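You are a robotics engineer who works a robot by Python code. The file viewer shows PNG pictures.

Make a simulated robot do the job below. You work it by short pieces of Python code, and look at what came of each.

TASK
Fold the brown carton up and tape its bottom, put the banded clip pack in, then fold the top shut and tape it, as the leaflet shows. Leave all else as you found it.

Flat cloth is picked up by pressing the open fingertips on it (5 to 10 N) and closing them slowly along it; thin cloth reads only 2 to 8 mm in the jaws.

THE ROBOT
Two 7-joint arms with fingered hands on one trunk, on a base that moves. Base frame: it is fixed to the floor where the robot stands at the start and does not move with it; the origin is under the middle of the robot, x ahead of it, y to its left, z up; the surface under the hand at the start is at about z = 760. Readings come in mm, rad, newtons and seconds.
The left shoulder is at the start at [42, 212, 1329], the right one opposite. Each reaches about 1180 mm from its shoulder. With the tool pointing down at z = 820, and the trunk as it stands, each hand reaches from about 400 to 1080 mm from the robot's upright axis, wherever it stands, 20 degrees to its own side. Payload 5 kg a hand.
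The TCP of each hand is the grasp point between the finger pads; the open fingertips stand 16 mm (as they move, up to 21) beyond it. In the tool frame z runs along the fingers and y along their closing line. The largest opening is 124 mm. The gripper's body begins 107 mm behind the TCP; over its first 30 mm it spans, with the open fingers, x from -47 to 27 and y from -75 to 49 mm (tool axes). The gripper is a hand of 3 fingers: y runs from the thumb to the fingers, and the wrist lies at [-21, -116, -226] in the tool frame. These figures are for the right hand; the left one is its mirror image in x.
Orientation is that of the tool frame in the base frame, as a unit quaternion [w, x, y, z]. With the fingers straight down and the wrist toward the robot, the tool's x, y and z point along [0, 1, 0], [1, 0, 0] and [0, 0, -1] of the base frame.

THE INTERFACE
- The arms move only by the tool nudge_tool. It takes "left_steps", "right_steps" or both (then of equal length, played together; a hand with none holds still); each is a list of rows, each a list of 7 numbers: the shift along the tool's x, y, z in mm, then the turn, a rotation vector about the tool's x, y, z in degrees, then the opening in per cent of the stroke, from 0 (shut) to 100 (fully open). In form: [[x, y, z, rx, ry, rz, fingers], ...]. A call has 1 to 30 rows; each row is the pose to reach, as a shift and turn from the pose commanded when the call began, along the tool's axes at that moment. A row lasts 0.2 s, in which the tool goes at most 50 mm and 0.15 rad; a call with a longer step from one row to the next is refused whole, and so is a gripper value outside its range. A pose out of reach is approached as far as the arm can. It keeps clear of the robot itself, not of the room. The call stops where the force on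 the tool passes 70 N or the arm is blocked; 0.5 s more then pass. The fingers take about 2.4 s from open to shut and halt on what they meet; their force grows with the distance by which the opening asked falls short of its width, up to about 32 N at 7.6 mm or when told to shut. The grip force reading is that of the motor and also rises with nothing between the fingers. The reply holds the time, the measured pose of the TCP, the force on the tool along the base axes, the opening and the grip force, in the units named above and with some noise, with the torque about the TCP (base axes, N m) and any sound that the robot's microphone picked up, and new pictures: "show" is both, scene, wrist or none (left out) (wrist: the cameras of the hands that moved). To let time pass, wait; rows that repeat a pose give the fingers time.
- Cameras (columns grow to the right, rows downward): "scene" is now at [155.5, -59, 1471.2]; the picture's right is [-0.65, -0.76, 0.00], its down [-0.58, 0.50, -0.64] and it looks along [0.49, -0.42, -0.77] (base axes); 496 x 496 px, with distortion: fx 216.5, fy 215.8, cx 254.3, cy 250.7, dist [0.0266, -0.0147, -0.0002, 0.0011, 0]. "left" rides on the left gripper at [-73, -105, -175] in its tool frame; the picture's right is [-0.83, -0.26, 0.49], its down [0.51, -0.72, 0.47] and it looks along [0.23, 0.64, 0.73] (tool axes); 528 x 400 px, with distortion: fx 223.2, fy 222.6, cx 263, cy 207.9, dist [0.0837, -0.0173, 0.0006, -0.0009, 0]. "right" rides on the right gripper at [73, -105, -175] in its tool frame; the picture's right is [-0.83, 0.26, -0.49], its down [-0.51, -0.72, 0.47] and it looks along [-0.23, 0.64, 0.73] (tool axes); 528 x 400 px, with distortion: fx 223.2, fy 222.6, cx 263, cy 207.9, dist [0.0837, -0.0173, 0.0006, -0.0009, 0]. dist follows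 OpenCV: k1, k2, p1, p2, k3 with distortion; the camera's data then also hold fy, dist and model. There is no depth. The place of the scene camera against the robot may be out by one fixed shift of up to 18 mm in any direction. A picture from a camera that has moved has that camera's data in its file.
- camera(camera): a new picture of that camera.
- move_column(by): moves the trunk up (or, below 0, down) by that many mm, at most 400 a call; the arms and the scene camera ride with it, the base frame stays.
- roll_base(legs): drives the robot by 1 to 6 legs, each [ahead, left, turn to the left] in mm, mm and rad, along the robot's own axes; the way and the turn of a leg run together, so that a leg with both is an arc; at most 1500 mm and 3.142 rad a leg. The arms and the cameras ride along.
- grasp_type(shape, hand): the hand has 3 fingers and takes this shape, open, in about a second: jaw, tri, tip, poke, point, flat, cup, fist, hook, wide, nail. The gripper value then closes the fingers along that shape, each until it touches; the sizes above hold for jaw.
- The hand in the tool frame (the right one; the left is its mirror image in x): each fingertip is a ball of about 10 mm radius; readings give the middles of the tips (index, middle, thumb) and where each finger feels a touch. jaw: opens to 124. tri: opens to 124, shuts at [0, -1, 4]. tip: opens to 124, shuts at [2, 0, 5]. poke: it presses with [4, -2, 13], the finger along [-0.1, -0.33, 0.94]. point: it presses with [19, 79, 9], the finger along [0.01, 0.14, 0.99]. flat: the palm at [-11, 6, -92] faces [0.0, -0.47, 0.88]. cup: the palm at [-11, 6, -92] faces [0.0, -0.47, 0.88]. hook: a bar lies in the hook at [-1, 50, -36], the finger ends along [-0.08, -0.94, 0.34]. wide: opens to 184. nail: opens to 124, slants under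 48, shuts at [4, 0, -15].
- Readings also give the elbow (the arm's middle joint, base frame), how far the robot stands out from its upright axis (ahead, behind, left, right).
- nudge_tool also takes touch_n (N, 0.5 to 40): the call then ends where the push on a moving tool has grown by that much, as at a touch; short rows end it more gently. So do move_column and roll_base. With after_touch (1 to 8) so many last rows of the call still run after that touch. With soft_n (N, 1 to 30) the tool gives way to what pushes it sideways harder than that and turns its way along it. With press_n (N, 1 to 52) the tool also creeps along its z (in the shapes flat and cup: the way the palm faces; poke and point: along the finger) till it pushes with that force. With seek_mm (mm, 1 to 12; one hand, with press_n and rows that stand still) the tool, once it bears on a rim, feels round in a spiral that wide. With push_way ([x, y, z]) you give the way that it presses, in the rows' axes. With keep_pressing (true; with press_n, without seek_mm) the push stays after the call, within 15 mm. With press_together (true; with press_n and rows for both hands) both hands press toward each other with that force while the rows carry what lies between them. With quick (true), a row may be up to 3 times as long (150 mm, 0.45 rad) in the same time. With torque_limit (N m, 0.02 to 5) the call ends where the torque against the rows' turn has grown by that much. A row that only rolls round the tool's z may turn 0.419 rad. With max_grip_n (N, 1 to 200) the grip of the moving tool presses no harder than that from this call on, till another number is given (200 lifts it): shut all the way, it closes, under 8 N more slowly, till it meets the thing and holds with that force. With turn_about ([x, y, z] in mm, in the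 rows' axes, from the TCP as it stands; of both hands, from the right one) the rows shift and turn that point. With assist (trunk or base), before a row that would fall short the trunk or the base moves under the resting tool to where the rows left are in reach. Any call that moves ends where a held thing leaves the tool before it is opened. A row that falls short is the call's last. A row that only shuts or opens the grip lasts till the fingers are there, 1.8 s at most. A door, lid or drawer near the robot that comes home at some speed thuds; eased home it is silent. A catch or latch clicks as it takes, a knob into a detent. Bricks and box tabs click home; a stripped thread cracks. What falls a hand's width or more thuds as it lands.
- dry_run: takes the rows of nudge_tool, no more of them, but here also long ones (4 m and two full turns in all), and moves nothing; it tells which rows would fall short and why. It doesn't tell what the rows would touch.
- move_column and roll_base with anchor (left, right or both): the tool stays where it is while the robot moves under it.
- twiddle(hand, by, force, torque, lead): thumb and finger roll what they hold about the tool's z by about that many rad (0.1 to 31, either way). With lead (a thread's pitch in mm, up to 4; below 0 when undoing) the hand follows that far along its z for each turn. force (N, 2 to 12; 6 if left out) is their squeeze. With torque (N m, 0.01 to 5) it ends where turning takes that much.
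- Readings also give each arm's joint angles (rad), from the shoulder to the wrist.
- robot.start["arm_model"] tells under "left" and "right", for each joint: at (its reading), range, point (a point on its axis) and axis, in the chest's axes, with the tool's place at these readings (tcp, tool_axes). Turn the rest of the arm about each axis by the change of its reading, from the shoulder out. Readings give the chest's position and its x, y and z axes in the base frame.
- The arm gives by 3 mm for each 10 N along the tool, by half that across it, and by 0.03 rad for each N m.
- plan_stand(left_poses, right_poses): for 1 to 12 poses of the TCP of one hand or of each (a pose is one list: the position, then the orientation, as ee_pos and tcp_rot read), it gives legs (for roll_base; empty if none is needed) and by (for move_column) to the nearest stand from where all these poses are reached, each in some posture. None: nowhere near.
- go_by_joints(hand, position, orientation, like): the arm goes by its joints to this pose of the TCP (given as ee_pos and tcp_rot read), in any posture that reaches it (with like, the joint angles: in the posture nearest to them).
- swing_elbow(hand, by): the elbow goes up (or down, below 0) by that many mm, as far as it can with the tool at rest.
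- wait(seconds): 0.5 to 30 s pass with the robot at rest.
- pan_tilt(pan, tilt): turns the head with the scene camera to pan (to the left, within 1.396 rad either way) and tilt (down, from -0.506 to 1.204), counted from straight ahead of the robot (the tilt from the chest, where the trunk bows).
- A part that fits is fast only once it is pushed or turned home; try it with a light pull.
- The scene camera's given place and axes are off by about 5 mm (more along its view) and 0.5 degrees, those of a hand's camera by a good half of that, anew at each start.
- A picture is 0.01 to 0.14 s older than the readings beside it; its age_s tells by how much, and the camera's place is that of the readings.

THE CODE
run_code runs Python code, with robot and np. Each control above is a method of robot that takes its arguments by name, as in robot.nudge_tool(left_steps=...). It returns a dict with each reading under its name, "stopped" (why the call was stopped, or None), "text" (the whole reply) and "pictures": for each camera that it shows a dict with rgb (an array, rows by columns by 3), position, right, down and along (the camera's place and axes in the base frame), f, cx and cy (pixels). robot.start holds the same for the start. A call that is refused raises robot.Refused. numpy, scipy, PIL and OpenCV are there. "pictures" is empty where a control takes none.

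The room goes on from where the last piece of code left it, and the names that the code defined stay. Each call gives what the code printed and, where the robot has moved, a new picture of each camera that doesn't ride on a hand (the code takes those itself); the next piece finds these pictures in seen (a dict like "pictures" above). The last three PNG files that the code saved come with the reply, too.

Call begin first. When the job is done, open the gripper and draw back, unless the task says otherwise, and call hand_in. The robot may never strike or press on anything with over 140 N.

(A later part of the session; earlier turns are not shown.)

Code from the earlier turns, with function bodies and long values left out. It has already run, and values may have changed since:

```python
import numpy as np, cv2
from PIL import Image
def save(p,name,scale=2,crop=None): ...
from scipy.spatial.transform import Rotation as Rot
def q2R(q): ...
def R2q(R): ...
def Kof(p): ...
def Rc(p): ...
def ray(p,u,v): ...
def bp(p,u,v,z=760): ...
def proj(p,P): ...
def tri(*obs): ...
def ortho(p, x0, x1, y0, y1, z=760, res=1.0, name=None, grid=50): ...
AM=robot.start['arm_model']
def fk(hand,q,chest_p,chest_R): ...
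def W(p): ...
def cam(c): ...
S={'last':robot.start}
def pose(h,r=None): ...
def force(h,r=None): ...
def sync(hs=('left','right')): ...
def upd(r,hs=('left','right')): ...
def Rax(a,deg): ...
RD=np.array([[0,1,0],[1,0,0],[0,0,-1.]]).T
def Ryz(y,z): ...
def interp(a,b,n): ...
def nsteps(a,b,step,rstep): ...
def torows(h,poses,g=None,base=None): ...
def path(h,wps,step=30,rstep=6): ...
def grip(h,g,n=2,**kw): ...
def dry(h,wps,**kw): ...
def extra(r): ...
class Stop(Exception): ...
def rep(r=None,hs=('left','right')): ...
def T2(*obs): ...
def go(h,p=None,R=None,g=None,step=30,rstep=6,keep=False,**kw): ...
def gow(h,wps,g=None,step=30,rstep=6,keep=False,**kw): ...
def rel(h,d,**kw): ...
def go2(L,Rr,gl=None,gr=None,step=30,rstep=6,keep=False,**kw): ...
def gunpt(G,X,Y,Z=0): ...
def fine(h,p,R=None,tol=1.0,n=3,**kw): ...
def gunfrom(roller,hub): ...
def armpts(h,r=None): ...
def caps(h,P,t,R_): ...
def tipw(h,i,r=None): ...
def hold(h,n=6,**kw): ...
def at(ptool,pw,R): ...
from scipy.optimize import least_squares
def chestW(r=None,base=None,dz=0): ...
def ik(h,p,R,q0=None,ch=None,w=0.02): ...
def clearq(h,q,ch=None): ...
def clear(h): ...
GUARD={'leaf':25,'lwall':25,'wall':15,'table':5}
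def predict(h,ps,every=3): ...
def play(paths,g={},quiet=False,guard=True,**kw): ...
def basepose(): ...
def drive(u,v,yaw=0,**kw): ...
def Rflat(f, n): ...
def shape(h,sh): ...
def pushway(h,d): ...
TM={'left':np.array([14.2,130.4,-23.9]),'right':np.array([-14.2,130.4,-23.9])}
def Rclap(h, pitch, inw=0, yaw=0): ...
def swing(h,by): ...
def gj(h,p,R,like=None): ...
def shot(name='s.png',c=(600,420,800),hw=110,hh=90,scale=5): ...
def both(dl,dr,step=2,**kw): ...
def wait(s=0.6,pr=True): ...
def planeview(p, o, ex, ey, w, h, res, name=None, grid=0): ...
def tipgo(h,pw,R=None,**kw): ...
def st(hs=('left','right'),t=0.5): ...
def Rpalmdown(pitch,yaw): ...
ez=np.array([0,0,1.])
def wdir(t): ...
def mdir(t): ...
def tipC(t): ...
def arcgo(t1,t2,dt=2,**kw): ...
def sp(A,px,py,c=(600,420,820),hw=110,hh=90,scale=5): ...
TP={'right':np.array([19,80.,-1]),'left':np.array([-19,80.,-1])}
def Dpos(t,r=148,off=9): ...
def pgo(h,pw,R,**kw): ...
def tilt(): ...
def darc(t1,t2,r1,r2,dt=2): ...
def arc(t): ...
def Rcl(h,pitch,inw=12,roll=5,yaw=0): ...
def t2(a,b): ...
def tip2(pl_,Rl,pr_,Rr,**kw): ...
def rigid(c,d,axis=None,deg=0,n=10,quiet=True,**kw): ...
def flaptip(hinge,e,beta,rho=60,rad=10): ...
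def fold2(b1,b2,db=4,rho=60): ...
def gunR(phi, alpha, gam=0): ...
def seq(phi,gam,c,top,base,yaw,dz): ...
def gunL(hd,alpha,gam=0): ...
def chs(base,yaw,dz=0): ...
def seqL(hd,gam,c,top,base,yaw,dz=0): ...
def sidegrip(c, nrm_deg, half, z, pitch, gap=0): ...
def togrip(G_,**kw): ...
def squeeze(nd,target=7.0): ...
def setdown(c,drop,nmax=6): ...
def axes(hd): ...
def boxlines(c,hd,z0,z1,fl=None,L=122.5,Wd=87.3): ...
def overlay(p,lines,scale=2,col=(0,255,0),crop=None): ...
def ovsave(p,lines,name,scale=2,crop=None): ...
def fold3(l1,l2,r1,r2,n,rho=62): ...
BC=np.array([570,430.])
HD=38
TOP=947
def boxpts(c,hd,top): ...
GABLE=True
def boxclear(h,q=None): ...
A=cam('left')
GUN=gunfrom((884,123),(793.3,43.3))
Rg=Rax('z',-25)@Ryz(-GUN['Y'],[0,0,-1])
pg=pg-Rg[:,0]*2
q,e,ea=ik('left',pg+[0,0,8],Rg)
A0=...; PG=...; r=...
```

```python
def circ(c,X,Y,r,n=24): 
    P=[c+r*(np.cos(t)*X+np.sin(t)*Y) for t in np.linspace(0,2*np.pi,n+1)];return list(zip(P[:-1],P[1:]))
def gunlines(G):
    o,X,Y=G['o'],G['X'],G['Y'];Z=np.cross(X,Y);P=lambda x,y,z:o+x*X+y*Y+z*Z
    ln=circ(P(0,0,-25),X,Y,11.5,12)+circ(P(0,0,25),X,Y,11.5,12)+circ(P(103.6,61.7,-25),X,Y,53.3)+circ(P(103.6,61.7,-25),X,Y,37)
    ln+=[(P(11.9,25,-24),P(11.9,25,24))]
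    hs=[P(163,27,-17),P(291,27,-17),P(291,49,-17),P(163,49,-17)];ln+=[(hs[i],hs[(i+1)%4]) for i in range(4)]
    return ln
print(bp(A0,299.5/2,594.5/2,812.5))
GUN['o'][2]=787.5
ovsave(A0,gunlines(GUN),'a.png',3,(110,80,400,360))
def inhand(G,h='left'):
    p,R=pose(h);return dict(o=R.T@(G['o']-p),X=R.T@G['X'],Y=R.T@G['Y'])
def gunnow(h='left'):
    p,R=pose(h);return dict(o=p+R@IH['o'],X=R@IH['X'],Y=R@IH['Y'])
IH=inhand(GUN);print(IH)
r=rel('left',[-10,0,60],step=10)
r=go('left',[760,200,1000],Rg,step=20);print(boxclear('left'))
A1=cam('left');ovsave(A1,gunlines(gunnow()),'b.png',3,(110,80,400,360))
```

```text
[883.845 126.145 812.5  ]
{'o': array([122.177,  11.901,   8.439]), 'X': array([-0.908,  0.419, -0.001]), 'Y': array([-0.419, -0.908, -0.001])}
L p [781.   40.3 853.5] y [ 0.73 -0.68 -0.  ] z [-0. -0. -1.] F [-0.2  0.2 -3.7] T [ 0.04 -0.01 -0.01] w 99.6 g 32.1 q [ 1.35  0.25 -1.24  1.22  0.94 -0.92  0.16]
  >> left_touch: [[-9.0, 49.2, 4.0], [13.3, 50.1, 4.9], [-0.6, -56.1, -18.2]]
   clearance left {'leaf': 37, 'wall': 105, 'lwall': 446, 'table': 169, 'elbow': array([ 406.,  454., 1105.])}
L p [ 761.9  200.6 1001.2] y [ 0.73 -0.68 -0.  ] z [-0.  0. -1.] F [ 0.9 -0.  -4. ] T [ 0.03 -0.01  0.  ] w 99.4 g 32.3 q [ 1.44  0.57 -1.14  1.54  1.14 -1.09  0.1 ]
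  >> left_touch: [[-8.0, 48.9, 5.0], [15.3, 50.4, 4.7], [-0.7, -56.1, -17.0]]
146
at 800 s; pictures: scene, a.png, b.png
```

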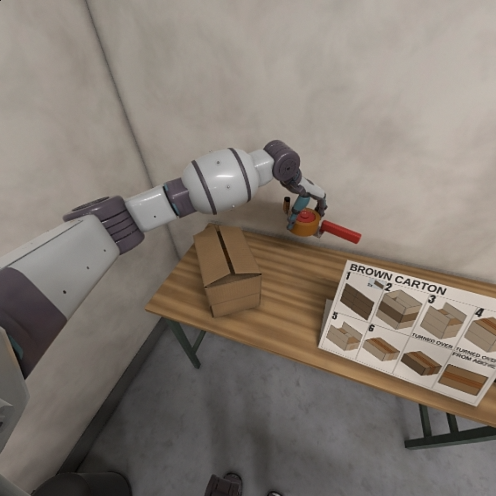

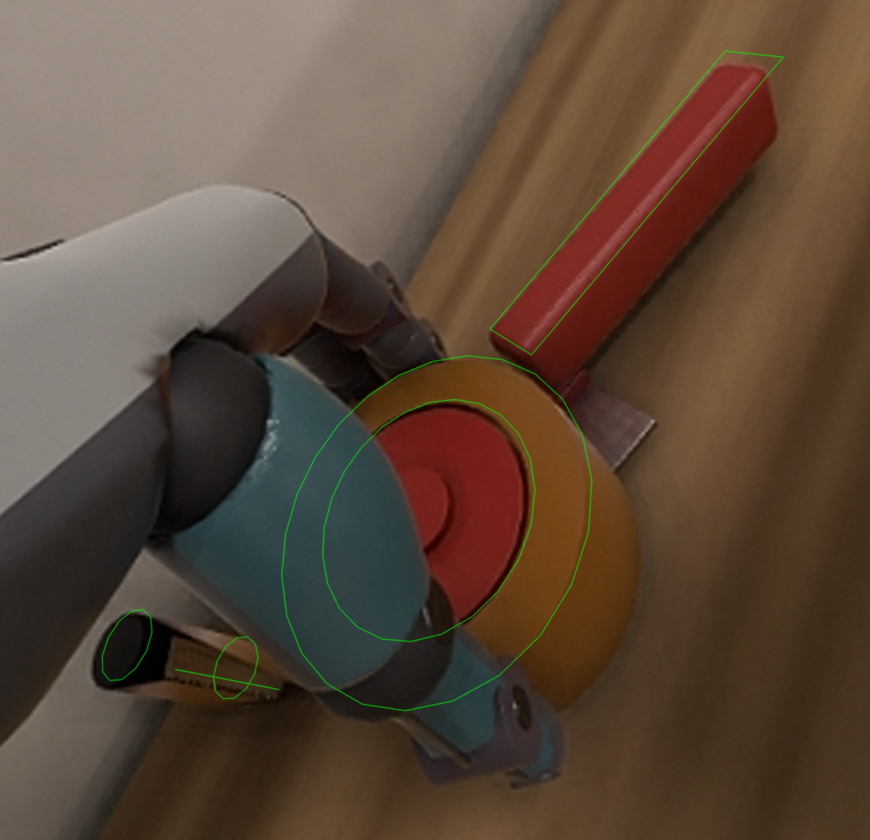

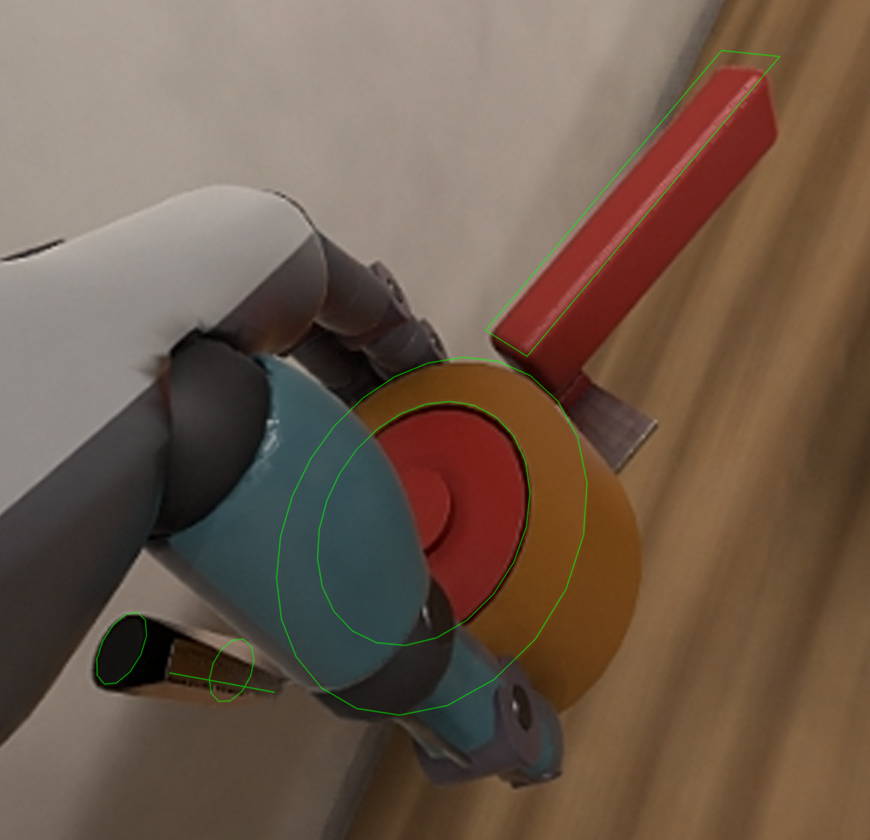

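```python
def gunpose(o,alpha,hd=None):
    X,Y,Z,_,d=gunL(HD if hd is None else hd,alpha);Gm=np.stack([X,Y,Z],1)
    Hm=np.stack([IH['X'],IH['Y'],np.cross(IH['X'],IH['Y'])],1);R=Gm@Hm.T
    u_,_,v_=np.linalg.svd(R);R=u_@v_
    return np.array(o,float)-R@IH['o'],R
def seam(s,z,lat=0):
    d,l=axes(HD);return np.r_[BC,TOP+z]+s*d+lat*l
r=go('left',[700,200,1200],Rg,step=25)
r=drive(-170,170,0)
ch=chs((-170,170),15);print(clearq('left',S['last']['left_joint angles'],ch))
r=go('left',*gunpose(seam(-200,130),60),step=20,rstep=4);print(clear('left'),boxclear('left'))
r=wait(1.0)
A1=cam('left');ovsave(A1,gunlines(gunnow())+boxlines(BC,HD,843,945),'b.png',2.5)
```

```text
L p [ 697.8  201.7 1198.9] y [ 0.73 -0.68 -0.  ] z [ 0.  0. -1.] F [ 0.4 -0.9 -4.5] T [ 0.05 -0.01 -0.01] w 99.5 g 32.0 q [ 1.64  0.63 -1.04  1.74  1.27 -1.36  0.25]
  >> left_touch: [[-8.1, 48.2, 5.4], [13.9, 50.1, 4.7], [-0.9, -56.0, -16.8]]
base [-166.  170.] 0.6 None ['left_touch: [[-7.7, 49.2, 4.8], [14.7, 48.8, 5.1], [-1.0, -56.2, -17.0]]', 'stops so far: 6, the hardest at 83 N']
{'leaf': 427, 'wall': 354, 'lwall': 162, 'table': 512, 'elbow': array([ 129.,  738., 1252.])}
Traceback (most recent call last):
  File "code96", line 12, in <module>
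    r=go('left',*gunpose(seam(-200,130),60),step=20,rstep=4);print(clear('left'),boxclear('left'))
  File "code12", line 4, in go
    return play({h:path(h,[(p,R)],step,rstep)},{h:g},**kw)
  File "code34", line 17, in play
    if bad or err>12: raise Stop(f'guard {h} {w} ik err {err:.1f} q {q.round(2)}')
                      ^^^^^^^^^^^^^^^^^^^^^^^^^^^^^^^^^^^^^^^^^^^^^^^^^^^^^^^^^^^^
Stop: guard left {'leaf': 312, 'lwall': 129, 'wall': 326, 'table': 396} ik err 20.3 q [ 0.25  0.39 -0.04  2.47  0.38 -0.75  1.77]
at 804 s; pictures: scene
```

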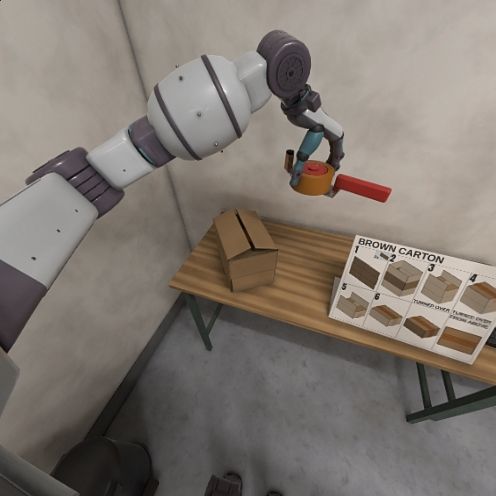

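```python
r=drive(-166,170,15)
r=go('left',*gunpose(seam(-90,120),50),step=20,rstep=4);print(clear('left'),boxclear('left'))
r=wait(1.0)
r=robot.pan_tilt(pan=0.1,tilt=0.65)
A1=cam('left');ovsave(A1,gunlines(gunnow())+boxlines(BC,HD,843,945),'b.png',2.5)
```

```text
base [-162.  170.] 14.9 None ['left_touch: [[-8.3, 47.5, 6.0], [14.7, 49.2, 4.6], [-1.1, -57.3, -17.2]]', 'stops so far: 6, the hardest at 83 N']
L p [ 509.3  394.1 1187. ] y [ 0.76  0.6  -0.26] z [ 0.62 -0.78 -0.  ] F [-0.1  0.7 -4.4] T [-0.02  0.04  0.  ] w 98.7 g 31.8 q [ 0.7   0.54 -0.41  2.18  0.47 -0.83  2.06]
  >> left_touch: [[-7.9, 46.8, 4.7], [16.1, 48.4, 4.6], [-0.7, -57.1, -15.1]]
{'leaf': 433, 'wall': 462, 'lwall': 239, 'table': 378, 'elbow': array([-56., 661., 956.])} 190
L p [ 509.3  394.1 1187.1] y [ 0.76  0.6  -0.26] z [ 0.62 -0.78 -0.  ] F [-0.2 -0.3 -4.3] T [ 0.02  0.06 -0.02] w 98.7 g 31.7 q [ 0.7   0.54 -0.41  2.18  0.47 -0.83  2.06]
R p [ 453.1 -202.2 1332. ] y [0.6  0.37 0.71] z [ 0.61  0.36 -0.71] F [-0.5 -1.5  0. ] T [-0.   -0.03  0.03] w 118.7 g 0.1 q [ 0.17  0.87  1.    2.24  1.49 -1.15 -0.12]
  >> left_touch: [[-8.2, 46.5, 4.9], [14.8, 48.0, 5.7], [-1.0, -57.1, -13.5]]
at 815 s; pictures: scene, b.png
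```

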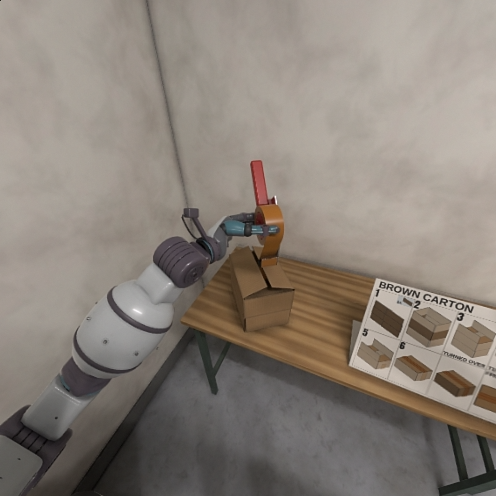

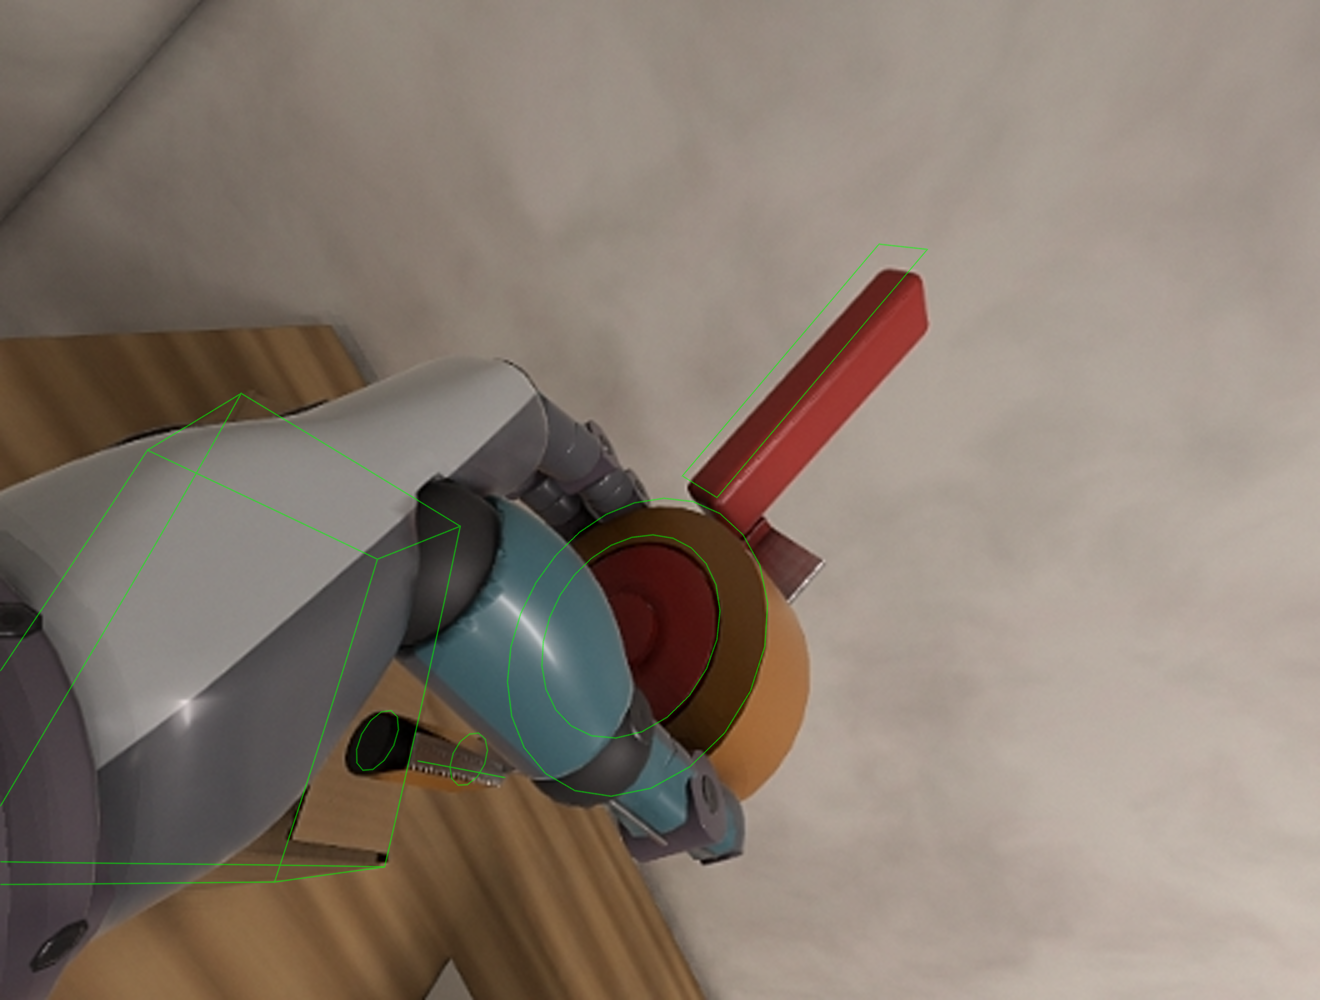

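```python
from scipy.ndimage import map_coordinates,gaussian_filter
def toG(G,P): 
    M=np.stack([G['X'],G['Y'],np.cross(G['X'],G['Y'])],1);return (np.atleast_2d(P)-G['o'])@M
def prep(p):
    f=np.log(p['rgb'].astype(float)+12);f=np.dstack([f.mean(2),1.8*(f[...,0]-f[...,1]),1.0*(f[...,1]-f[...,2])]);return np.dstack([gaussian_filter(f[...,i],0.7) for i in range(3)])
def search(F,uv,nr,w):
    ts=np.arange(-w,w+.01,0.25);out=[];sg=[]
    for p,n in zip(uv,nr):
        P=p+ts[:,None]*n;v=np.stack([map_coordinates(F[...,i],[P[:,1],P[:,0]],order=1,mode='nearest') for i in range(3)],1)
        g=np.linalg.norm(np.gradient(v,axis=0),axis=1)*(1-0.5*(ts/w)**2);k=g.argmax();out.append(ts[k]);sg.append(g[k])
    return np.array(out),np.array(sg)
Gref=dict(GUN);Gref['o']=GUN['o']+[0,1.8,0]
segs=[([(549,386),(698,207)],801,10),([(703,204),(725,204)],801,4),([(737,251),(615,401)],772,8),([(619,417),(654,439)],762,4),([(655,444),(634,470)],762,4),([(641,496),(646,540),(632,587),(603,625)],764,9)]
F0=prep(A0);MP=[];MT=[]
for pts,z,n in segs:
    pts=(np.array(pts,float)-.5)/2;s=np.linspace(0,len(pts)-1,n);uv=np.stack([np.interp(s,range(len(pts)),pts[:,i]) for i in(0,1)],1)
    t=np.gradient(uv,axis=0);t/=np.linalg.norm(t,axis=1)[:,None];nr=t@[[0,1],[-1,0]]
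    o_,_=search(F0,uv,nr,2.5);uv=uv+o_[:,None]*nr
    for a,b in zip(uv,t):
        P=toG(Gref,bp(A0,*a,z))[0];Q=toG(Gref,bp(A0,*(a+b),z))[0];MP.append(P);MT.append(Q-P)
Mg=np.stack([Gref['X'],Gref['Y'],np.cross(Gref['X'],Gref['Y'])],1)
for c0,rr,angs in(((0,0),11.5,np.arange(0,360,24)),((103.6,61.7),37,np.arange(-40,100,12))):
    for a in np.radians(angs):
        P=np.array([c0[0]+rr*np.cos(a),c0[1]+rr*np.sin(a),-25]);T=np.array([-np.sin(a),np.cos(a),0])
        uv=proj(A0,[Gref['o']+Mg@P,Gref['o']+Mg@(P+T)]);t=uv[1]-uv[0];t/=np.linalg.norm(t);nr=t@[[0,1],[-1,0]]
        o_,s_=search(F0,uv[:1],[nr],2.5)
        if s_[0]>0.03: MP.append(toG(Gref,bp(A0,*(uv[0]+o_[0]*nr),812.5))[0]);MT.append(T)
MP=np.array(MP);MT=np.array(MT)
CAMT=dict(A0);p_,R_=PG
for k in('right','down','along'): CAMT[k]=R_.T@A0[k]
CAMT['position']=R_.T@(A0['position']-p_)
IH0=dict(o=R_.T@(Gref['o']-p_),X=R_.T@Gref['X'],Y=R_.T@Gref['Y']);IH=dict(IH0)
def track(p=None,name=None,ws=(8,6,4,3,2.5)):
    global IH
    p=p or cam('left');F=prep(p);M0=np.stack([IH['X'],IH['Y'],np.cross(IH['X'],IH['Y'])],1);cg=np.array([103.6,61.7,0]);c0=IH['o']+M0@cg
    def pts(x,P): return c0+x[:3]+(P-cg)@(Rot.from_rotvec(x[3:]/100).as_matrix()@M0).T
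    x=np.zeros(6)
    for w in ws:
        uv=proj(CAMT,pts(x,MP));t=proj(CAMT,pts(x,MP+MT))-uv;t/=np.linalg.norm(t,axis=1)[:,None];nr=t@[[0,1],[-1,0]]
        o_,s_=search(F,uv,nr,w);tg=uv+o_[:,None]*nr;wt=np.clip(s_/0.04,0,1)
        s=least_squares(lambda x:np.r_[wt*((proj(CAMT,pts(x,MP))-tg)*nr).sum(1),0.12*x],x,loss='cauchy',f_scale=0.8);x=s.x
    M=Rot.from_rotvec(x[3:]/100).as_matrix()@M0;IH=dict(o=c0+x[:3]-M@cg,X=M[:,0],Y=M[:,1])
    Mr=np.stack([IH0['X'],IH0['Y'],np.cross(IH0['X'],IH0['Y'])],1)
    print('in hand: roller shift',(Mr.T@(IH['o']-IH0['o'])).round(1),'hub shift',(Mr.T@(c0+x[:3]-IH0['o']-Mr@cg)).round(1),'turn deg',np.degrees(Rot.from_matrix(Mr.T@M).as_rotvec()).round(1),'med res',np.median(np.abs(s.fun[:-6])).round(2))
    if name:
        im=cv2.resize(p['rgb'],None,fx=3,fy=3,interpolation=cv2.INTER_CUBIC)
        for a in proj(CAMT,pts(x,MP)): cv2.circle(im,tuple(((a+.5)*3).astype(int)),2,(0,255,0),-1)
        Image.fromarray(im[240:1170,240:1200]).save(name)
    return p
track(A0);track(A1);track(A1,'a.png');wait(5,False);A1=track(None)
```

```text
in hand: roller shift [-0.1  0.2 -0.4] hub shift [-0.1  0.2 -0.4] turn deg [-0.  0. -0.] med res 0.05
in hand: roller shift [-1.   0.9 -2.8] hub shift [-1.4  1.5  1. ] turn deg [ 0.4 -1.8  0.4] med res 0.25
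in hand: roller shift [-1.   0.8 -2.7] hub shift [-1.4  1.5  1. ] turn deg [ 0.5 -1.8  0.4] med res 0.23
in hand: roller shift [-1.3  0.7 -2.9] hub shift [-1.7  1.2  1. ] turn deg [ 0.3 -2.   0.3] med res 0.24
at 820 s; pictures: scene, a.png
```

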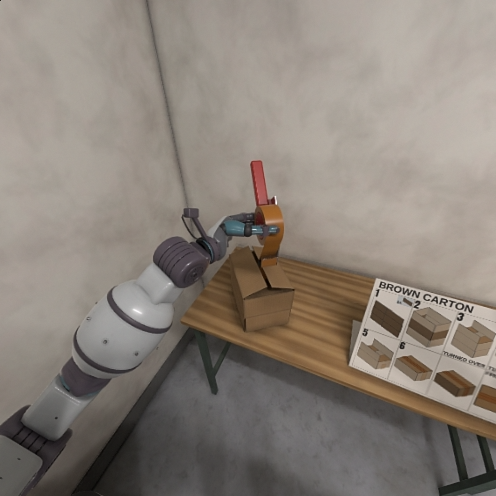

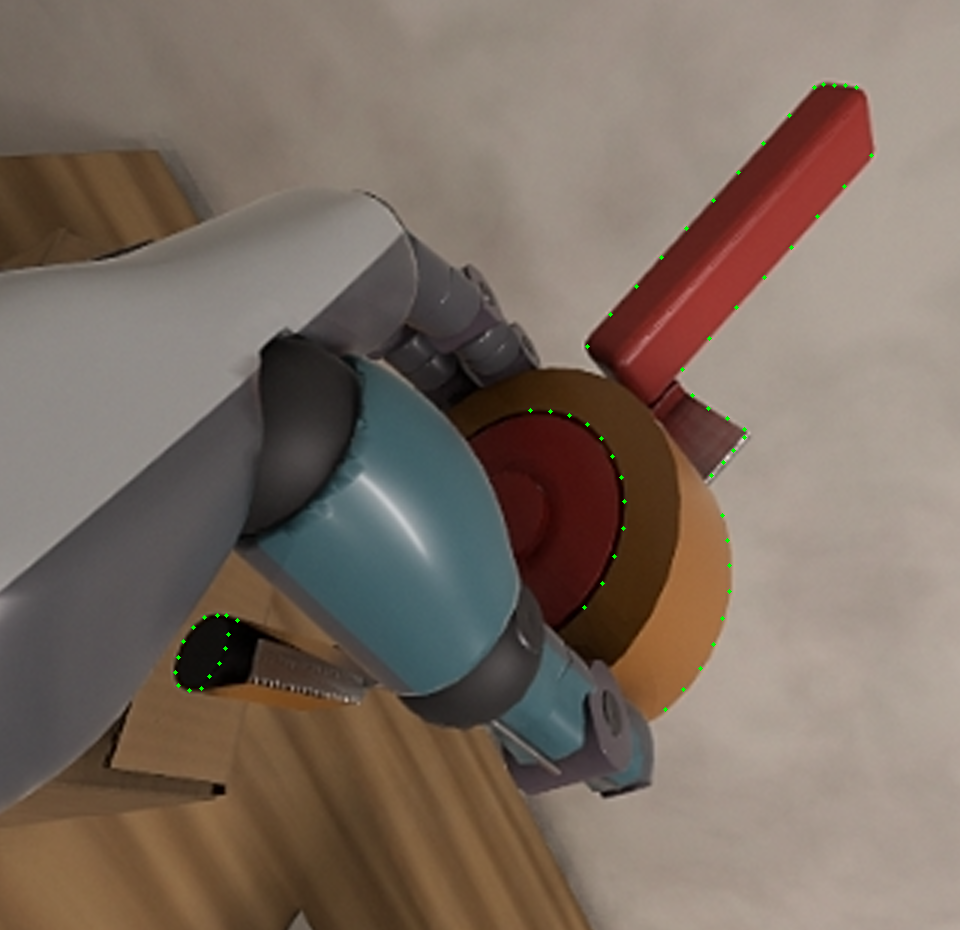

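```python
import inspect
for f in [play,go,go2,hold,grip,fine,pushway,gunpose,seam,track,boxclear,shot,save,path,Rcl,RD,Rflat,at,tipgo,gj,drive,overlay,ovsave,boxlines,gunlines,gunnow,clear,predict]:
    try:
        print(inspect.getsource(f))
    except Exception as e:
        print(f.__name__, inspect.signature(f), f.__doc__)
print(BC,HD,TOP)
st()
```

```text
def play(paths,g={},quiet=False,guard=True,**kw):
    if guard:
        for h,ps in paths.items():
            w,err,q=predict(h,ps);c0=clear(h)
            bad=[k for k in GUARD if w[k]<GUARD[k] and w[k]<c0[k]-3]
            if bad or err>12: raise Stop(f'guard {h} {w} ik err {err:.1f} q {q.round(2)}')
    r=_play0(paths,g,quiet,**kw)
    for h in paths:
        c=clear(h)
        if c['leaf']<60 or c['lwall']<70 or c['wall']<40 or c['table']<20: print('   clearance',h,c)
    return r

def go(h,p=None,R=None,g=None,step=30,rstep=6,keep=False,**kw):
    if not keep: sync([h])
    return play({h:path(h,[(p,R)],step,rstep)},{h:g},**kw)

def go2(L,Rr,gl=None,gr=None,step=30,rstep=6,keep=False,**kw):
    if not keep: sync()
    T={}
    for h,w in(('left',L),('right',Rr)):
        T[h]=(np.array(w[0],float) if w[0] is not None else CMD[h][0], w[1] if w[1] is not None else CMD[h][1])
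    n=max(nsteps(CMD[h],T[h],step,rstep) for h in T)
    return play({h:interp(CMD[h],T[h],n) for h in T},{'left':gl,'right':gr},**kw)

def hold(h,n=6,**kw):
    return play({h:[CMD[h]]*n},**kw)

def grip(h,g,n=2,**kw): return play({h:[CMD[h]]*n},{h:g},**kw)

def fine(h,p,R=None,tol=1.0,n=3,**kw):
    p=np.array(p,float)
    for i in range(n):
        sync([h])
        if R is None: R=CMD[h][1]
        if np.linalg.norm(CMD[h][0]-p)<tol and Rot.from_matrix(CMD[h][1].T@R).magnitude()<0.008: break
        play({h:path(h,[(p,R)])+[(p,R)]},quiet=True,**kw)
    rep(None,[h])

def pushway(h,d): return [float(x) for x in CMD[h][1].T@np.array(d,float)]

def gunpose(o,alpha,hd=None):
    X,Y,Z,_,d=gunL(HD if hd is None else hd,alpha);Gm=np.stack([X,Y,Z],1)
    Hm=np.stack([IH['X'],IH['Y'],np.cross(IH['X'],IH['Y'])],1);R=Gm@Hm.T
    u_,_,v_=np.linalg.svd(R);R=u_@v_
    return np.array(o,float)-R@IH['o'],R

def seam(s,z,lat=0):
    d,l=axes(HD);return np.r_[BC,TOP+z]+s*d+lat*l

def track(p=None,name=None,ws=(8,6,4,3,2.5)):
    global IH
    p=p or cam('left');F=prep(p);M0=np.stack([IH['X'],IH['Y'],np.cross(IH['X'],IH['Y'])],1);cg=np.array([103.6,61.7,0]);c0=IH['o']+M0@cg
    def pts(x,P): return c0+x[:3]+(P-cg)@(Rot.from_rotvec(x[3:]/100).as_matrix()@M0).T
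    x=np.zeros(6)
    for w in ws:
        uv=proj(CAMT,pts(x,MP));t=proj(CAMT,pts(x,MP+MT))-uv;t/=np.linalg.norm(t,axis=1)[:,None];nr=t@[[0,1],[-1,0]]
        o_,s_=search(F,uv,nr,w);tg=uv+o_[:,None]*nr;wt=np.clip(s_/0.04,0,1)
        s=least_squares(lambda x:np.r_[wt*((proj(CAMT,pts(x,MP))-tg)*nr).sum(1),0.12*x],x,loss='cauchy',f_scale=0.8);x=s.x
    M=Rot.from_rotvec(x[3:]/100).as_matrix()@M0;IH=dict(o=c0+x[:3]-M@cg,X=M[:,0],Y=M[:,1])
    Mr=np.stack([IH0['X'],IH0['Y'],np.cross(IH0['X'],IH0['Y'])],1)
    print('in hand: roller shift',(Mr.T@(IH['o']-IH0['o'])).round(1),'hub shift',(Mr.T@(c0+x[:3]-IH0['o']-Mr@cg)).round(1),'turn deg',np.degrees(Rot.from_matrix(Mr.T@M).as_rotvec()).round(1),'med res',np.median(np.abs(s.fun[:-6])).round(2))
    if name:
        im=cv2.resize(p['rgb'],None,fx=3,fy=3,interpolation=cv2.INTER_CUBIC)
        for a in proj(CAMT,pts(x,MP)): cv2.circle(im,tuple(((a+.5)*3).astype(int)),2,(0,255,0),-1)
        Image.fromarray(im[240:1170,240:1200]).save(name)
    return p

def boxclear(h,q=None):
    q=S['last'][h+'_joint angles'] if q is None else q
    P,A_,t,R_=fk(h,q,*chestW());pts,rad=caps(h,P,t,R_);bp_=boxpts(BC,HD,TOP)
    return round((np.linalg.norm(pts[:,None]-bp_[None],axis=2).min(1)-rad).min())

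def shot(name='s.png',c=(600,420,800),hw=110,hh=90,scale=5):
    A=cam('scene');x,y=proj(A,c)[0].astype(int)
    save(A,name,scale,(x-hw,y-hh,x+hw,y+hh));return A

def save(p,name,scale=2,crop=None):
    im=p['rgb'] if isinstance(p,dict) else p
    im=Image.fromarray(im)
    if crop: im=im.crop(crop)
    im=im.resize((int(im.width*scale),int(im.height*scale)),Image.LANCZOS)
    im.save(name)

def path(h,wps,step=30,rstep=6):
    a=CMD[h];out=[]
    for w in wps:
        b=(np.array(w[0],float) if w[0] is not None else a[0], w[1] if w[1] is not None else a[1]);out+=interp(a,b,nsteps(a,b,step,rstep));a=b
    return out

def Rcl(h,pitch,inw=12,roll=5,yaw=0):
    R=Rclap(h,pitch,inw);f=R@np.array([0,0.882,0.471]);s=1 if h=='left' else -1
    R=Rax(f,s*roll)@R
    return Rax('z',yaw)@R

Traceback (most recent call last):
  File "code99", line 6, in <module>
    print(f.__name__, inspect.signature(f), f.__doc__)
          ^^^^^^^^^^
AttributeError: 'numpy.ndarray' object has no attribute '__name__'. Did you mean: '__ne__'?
at 820 s; pictures: none, as the robot has not moved
```

```python
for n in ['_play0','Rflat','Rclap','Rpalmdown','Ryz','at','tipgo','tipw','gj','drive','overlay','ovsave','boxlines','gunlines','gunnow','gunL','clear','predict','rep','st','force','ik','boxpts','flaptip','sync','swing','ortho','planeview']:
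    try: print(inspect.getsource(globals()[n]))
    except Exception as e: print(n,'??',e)
print(RD,GUARD,TM,TP)
print(BC,HD,TOP,GABLE)
st()
A=shot('s.png',c=(570,430,950)); B=track(name='l.png')
```

```text
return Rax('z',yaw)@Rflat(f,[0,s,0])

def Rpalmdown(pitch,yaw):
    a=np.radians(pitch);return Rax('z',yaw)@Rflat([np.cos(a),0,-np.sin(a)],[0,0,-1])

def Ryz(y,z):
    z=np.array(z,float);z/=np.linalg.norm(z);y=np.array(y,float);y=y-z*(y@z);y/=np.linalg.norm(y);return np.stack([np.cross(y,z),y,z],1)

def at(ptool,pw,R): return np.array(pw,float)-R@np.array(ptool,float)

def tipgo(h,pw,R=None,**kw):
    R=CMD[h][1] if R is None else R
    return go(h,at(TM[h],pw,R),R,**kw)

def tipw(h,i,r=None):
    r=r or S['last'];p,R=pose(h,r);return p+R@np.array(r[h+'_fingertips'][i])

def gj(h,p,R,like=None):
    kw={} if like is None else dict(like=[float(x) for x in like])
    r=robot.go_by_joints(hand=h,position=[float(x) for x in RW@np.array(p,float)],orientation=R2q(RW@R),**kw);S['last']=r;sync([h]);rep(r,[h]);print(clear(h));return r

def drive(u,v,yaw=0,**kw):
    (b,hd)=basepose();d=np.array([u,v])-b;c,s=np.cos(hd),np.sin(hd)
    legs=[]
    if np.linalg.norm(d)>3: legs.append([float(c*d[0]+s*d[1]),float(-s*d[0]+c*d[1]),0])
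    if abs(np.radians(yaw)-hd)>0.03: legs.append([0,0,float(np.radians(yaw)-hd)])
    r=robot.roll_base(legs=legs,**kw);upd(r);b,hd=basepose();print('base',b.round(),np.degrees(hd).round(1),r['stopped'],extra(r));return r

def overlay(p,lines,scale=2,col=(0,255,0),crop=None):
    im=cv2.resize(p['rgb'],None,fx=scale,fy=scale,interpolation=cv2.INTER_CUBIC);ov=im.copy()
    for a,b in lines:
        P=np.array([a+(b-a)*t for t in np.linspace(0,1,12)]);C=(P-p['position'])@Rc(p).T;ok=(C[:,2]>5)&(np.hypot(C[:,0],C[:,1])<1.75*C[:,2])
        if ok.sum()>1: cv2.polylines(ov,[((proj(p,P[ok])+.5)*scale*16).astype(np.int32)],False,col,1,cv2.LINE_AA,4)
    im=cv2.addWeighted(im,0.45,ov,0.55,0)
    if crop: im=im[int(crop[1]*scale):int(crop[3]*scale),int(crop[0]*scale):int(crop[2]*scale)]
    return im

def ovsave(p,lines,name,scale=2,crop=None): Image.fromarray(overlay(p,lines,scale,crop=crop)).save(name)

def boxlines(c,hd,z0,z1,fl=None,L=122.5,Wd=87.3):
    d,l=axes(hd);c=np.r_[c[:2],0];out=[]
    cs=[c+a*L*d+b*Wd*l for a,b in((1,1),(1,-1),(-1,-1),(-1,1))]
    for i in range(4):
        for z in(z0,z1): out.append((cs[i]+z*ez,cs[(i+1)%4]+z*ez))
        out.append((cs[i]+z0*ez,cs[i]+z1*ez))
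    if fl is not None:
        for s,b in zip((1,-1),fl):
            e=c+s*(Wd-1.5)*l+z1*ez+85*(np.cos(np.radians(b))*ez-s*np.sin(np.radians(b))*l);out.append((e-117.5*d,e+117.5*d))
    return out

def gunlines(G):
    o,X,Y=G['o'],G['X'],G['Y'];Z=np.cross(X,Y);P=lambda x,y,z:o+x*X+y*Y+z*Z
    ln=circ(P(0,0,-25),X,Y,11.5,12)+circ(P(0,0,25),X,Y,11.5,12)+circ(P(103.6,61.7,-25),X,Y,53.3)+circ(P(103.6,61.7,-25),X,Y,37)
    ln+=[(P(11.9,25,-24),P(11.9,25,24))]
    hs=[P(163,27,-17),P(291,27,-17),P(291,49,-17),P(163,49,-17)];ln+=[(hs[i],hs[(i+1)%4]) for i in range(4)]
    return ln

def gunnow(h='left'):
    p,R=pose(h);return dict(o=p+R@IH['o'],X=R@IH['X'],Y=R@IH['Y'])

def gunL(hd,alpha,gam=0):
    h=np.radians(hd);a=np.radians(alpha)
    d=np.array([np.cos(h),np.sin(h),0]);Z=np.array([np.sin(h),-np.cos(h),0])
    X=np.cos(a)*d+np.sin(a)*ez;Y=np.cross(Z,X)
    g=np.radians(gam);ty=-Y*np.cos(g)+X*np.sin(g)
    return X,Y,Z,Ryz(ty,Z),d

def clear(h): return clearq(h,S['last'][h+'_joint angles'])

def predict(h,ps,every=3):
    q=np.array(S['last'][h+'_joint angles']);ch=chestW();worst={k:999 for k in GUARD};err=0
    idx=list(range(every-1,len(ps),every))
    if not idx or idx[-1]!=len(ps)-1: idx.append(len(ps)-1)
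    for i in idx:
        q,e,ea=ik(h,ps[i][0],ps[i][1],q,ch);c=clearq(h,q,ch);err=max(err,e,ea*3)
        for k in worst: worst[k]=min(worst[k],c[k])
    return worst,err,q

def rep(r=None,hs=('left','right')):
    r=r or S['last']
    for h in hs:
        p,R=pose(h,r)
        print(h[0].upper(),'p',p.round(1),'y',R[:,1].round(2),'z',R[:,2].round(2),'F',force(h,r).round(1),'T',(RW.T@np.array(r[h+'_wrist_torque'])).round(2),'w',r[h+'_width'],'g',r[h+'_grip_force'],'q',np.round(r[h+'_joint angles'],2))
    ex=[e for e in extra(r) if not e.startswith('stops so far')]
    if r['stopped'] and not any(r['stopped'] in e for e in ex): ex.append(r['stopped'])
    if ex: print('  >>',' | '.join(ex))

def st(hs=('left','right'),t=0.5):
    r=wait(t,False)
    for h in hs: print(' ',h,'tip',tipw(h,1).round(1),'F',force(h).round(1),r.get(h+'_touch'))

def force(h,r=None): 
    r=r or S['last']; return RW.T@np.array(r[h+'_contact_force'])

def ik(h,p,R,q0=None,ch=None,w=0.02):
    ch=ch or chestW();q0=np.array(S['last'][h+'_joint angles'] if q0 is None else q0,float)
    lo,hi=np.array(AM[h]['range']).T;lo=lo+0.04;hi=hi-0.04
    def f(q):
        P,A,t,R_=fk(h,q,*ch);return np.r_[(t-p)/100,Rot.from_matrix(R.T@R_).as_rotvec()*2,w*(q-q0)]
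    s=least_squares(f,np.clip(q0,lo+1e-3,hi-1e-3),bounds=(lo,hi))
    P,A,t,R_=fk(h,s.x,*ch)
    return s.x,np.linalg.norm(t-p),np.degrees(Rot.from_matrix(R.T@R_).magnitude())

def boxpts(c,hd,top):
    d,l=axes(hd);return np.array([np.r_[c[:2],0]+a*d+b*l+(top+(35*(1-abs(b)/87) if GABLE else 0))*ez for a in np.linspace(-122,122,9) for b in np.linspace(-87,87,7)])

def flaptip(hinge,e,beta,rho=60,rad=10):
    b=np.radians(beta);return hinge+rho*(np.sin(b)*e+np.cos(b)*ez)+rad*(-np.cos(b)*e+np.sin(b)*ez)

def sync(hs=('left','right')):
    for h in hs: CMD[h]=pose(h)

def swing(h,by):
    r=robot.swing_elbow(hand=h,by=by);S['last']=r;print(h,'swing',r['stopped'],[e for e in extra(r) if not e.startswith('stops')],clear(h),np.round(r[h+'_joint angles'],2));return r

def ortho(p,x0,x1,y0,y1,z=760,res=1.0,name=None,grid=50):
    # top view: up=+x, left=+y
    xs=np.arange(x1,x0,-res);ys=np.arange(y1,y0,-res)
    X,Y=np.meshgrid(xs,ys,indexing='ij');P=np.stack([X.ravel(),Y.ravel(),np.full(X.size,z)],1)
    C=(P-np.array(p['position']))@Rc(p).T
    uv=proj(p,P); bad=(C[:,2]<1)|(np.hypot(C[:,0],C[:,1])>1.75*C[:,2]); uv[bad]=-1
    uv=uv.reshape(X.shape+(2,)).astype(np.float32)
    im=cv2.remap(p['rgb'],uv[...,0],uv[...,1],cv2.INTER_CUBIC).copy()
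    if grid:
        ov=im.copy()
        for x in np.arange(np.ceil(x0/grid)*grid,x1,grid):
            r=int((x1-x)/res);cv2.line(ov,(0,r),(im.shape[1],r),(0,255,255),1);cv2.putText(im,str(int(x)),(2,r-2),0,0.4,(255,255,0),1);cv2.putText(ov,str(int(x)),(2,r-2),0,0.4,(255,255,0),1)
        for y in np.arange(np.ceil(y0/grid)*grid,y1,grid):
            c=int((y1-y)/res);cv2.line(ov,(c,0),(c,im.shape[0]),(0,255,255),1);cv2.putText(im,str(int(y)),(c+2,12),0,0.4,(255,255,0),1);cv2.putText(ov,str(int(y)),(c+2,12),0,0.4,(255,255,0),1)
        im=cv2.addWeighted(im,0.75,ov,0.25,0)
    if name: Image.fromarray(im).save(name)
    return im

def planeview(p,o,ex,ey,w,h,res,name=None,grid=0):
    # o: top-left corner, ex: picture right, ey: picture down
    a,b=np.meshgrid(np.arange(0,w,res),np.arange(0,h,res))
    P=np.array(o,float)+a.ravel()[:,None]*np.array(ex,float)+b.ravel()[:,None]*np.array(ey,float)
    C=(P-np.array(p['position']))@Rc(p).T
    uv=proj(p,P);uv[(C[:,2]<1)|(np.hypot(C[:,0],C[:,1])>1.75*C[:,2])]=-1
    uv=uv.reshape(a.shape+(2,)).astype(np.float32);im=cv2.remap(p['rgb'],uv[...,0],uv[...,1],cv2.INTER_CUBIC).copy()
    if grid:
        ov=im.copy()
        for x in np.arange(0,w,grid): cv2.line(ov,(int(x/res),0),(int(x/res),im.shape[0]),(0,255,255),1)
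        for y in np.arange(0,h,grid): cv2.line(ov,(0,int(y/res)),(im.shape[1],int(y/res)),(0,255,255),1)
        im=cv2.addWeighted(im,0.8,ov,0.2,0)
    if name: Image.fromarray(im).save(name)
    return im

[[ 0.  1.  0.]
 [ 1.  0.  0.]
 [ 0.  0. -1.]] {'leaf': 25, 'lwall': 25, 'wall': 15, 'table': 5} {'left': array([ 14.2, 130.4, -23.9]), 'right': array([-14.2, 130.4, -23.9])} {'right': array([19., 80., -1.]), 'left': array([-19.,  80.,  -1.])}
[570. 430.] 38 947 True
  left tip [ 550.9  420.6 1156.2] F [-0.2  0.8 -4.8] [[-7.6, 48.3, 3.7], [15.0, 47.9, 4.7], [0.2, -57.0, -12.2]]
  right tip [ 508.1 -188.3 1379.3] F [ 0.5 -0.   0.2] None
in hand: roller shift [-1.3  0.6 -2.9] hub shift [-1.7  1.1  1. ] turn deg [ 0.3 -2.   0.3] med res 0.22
at 820 s; pictures: scene, s.png, l.png
```

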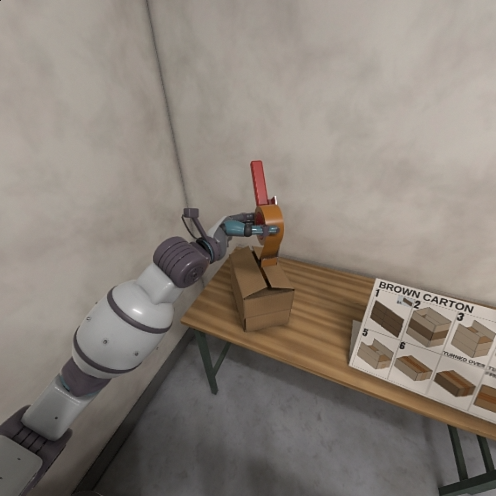

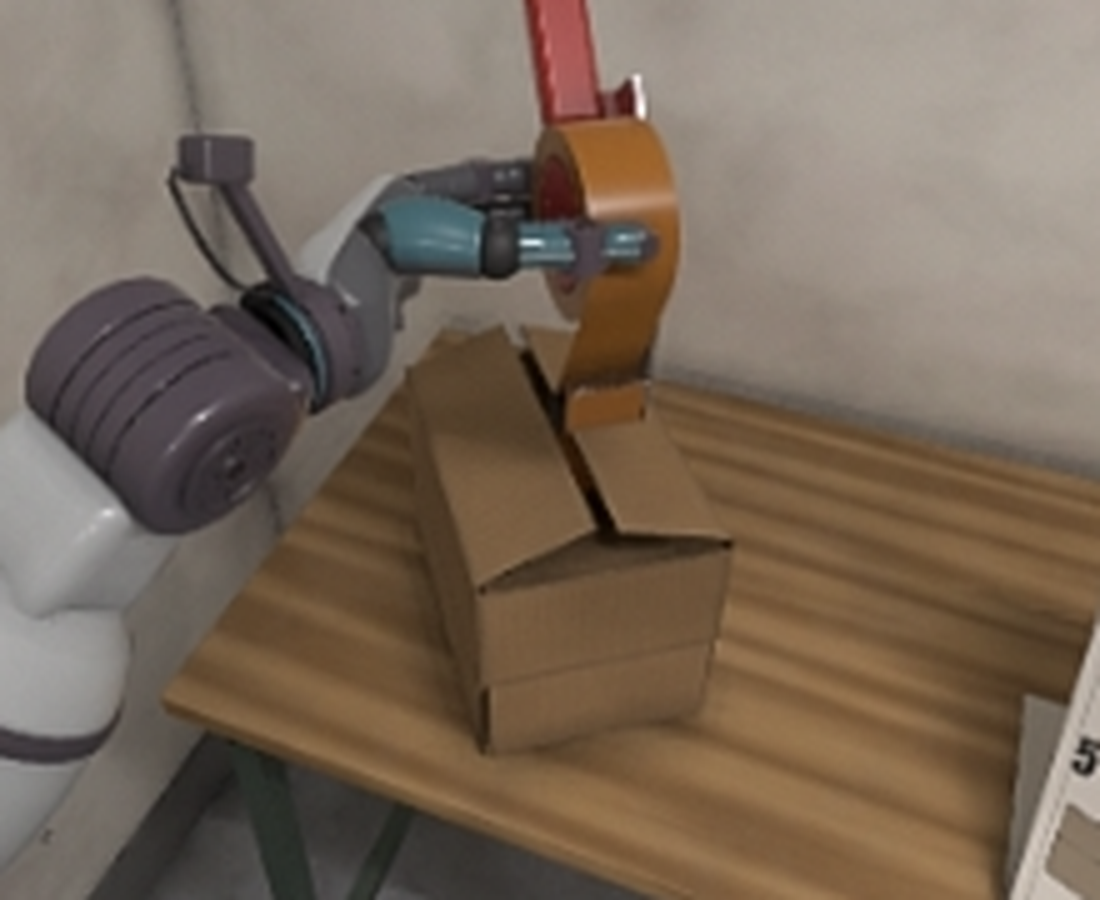

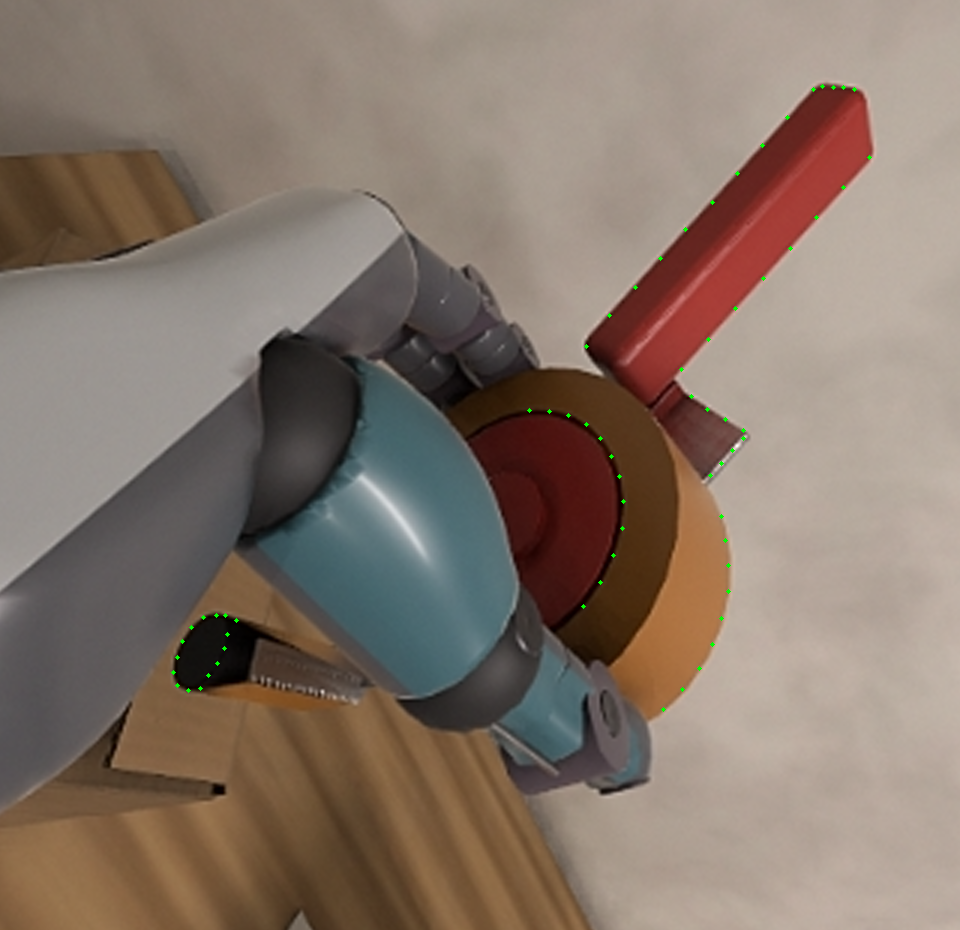

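```python
sync()
ps=path('left',[gunpose(seam(-150,75),70),gunpose(seam(-158,-10),85),gunpose(seam(-150,-50),85)],20,5)
print(len(ps),predict('left',ps))
print(robot.dry_run.__doc__)
for yaw in (100,115,128):
  for q0 in ([1.3,0.6,-1.5,1.8,1,-0.7,0],list(S['last']['right_joint angles'])):
    R=Rax('z',yaw)@RD
    q,e,ea=ik('right',seam(20,100),R,q0);q2,e2,ea2=ik('right',seam(20,14),R,q)
    print(yaw,q.round(2),round(e,1),round(ea,1),q2.round(2),round(e2,1),clearq('right',q2))
print(np.round(AM['right']['range'],2).tolist())
```

```text
15 ({'leaf': 355, 'lwall': 266, 'wall': 501, 'table': 351}, np.float64(0.008128822139133178), array([ 0.199,  0.376, -0.421,  2.066, -0.122,  0.002,  1.742]))
None
100 [ 1.58  0.37 -1.19  1.27  1.63 -1.23 -0.69] 0.0 0.0 [ 1.49  0.35 -1.22  1.23  1.59 -1.15 -0.76] 0.0 {'leaf': 123, 'wall': 250, 'lwall': 496, 'table': 276, 'elbow': array([ 383.,  -38., 1170.])}
100 [ 1.23  0.03 -0.42  1.27  0.96 -1.72 -0.83] 0.0 0.0 [ 1.15  0.04 -0.44  1.23  0.94 -1.62 -0.91] 0.0 {'leaf': 141, 'wall': 250, 'lwall': 496, 'table': 238, 'elbow': array([ 300.,   73., 1037.])}
115 [ 1.58  0.29 -1.14  1.14  1.71 -1.39 -0.99] 0.0 0.0 [ 1.49  0.28 -1.17  1.09  1.67 -1.32 -1.07] 0.0 {'leaf': 127, 'wall': 223, 'lwall': 492, 'table': 276, 'elbow': array([ 383.,   -4., 1169.])}
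115 [ 1.29  0.   -0.41  1.14  1.03 -1.82 -1.08] 0.0 0.0 [ 1.21  0.01 -0.43  1.09  1.   -1.72 -1.17] 0.0 {'leaf': 145, 'wall': 223, 'lwall': 492, 'table': 252, 'elbow': array([ 313.,   93., 1062.])}
128 [ 1.59  0.23 -1.11  1.02  1.74 -1.54 -1.24] 0.0 0.0 [ 1.51  0.21 -1.14  0.96  1.71 -1.47 -1.32] 0.0 {'leaf': 139, 'wall': 203, 'lwall': 487, 'table': 276, 'elbow': array([ 382.,   31., 1175.])}
128 [ 1.35 -0.03 -0.4   1.02  1.06 -1.91 -1.3 ] 0.0 0.0 [ 1.27 -0.03 -0.43  0.96  1.03 -1.82 -1.4 ] 0.0 {'leaf': 156, 'wall': 203, 'lwall': 487, 'table': 275, 'elbow': array([ 323.,  113., 1087.])}
[[-1.15, 2.97], [-0.4, 2.57], [-2.57, 2.57], [0.03, 2.51], [-2.86, 2.86], [-2.01, 2.01], [-3.0, 3.0]]
at 820 s; pictures: none, as the robot has not moved
```

```python
sync(['left'])
play({'left':path('left',[gunpose(seam(-150,75),70),gunpose(seam(-160,-5),85)],20,5)})
RH=Rax('z',115)@RD
Rm=Rax('z',60)@RD
q,e,ea=ik('right',np.array([560,0,1200.]),Rm,[1.3,0.6,-1.5,1.8,1,-0.7,0]);print(q.round(2),e,clearq('right',q))
gj('right',[560,0,1200],Rm,like=q)
A=cam('scene');save(A,'s.png',2)
```

```text
L p [ 397.4  307.7 1056.1] y [0.74 0.59 0.33] z [ 0.62 -0.79  0.04] F [ 0.3 -0.4 -4.4] T [0.02 0.06 0.02] w 98.9 g 31.3 q [ 0.21  0.39 -0.43  2.17 -0.1  -0.11  1.74]
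  >> left_touch: [[-8.3, 47.3, 5.2], [16.0, 48.8, 5.9], [0.6, -57.4, -13.3]]
[ 1.66  1.27 -1.11  1.87  1.71 -1.2  -0.2 ] 0.01160858152056699 {'leaf': 247, 'wall': 321, 'lwall': 922, 'table': 515, 'elbow': array([ 214., -409., 1310.])}
R p [ 560.1    0.2 1198.9] y [0.5  0.87 0.  ] z [ 0.  0. -1.] F [ 0.9 -0.1  0.4] T [ 0.02  0.02 -0.01] w 118.7 g 0.1 q [ 1.61  1.26 -1.04  1.88  1.7  -1.22 -0.2 ]
  >> left_touch: [[-7.0, 46.5, 4.8], [16.1, 48.3, 5.6], [-0.3, -58.1, -13.6]]
{'leaf': 246, 'wall': 321, 'lwall': 920, 'table': 514, 'elbow': array([ 216., -407., 1299.])}
at 829 s; pictures: scene, s.png
```

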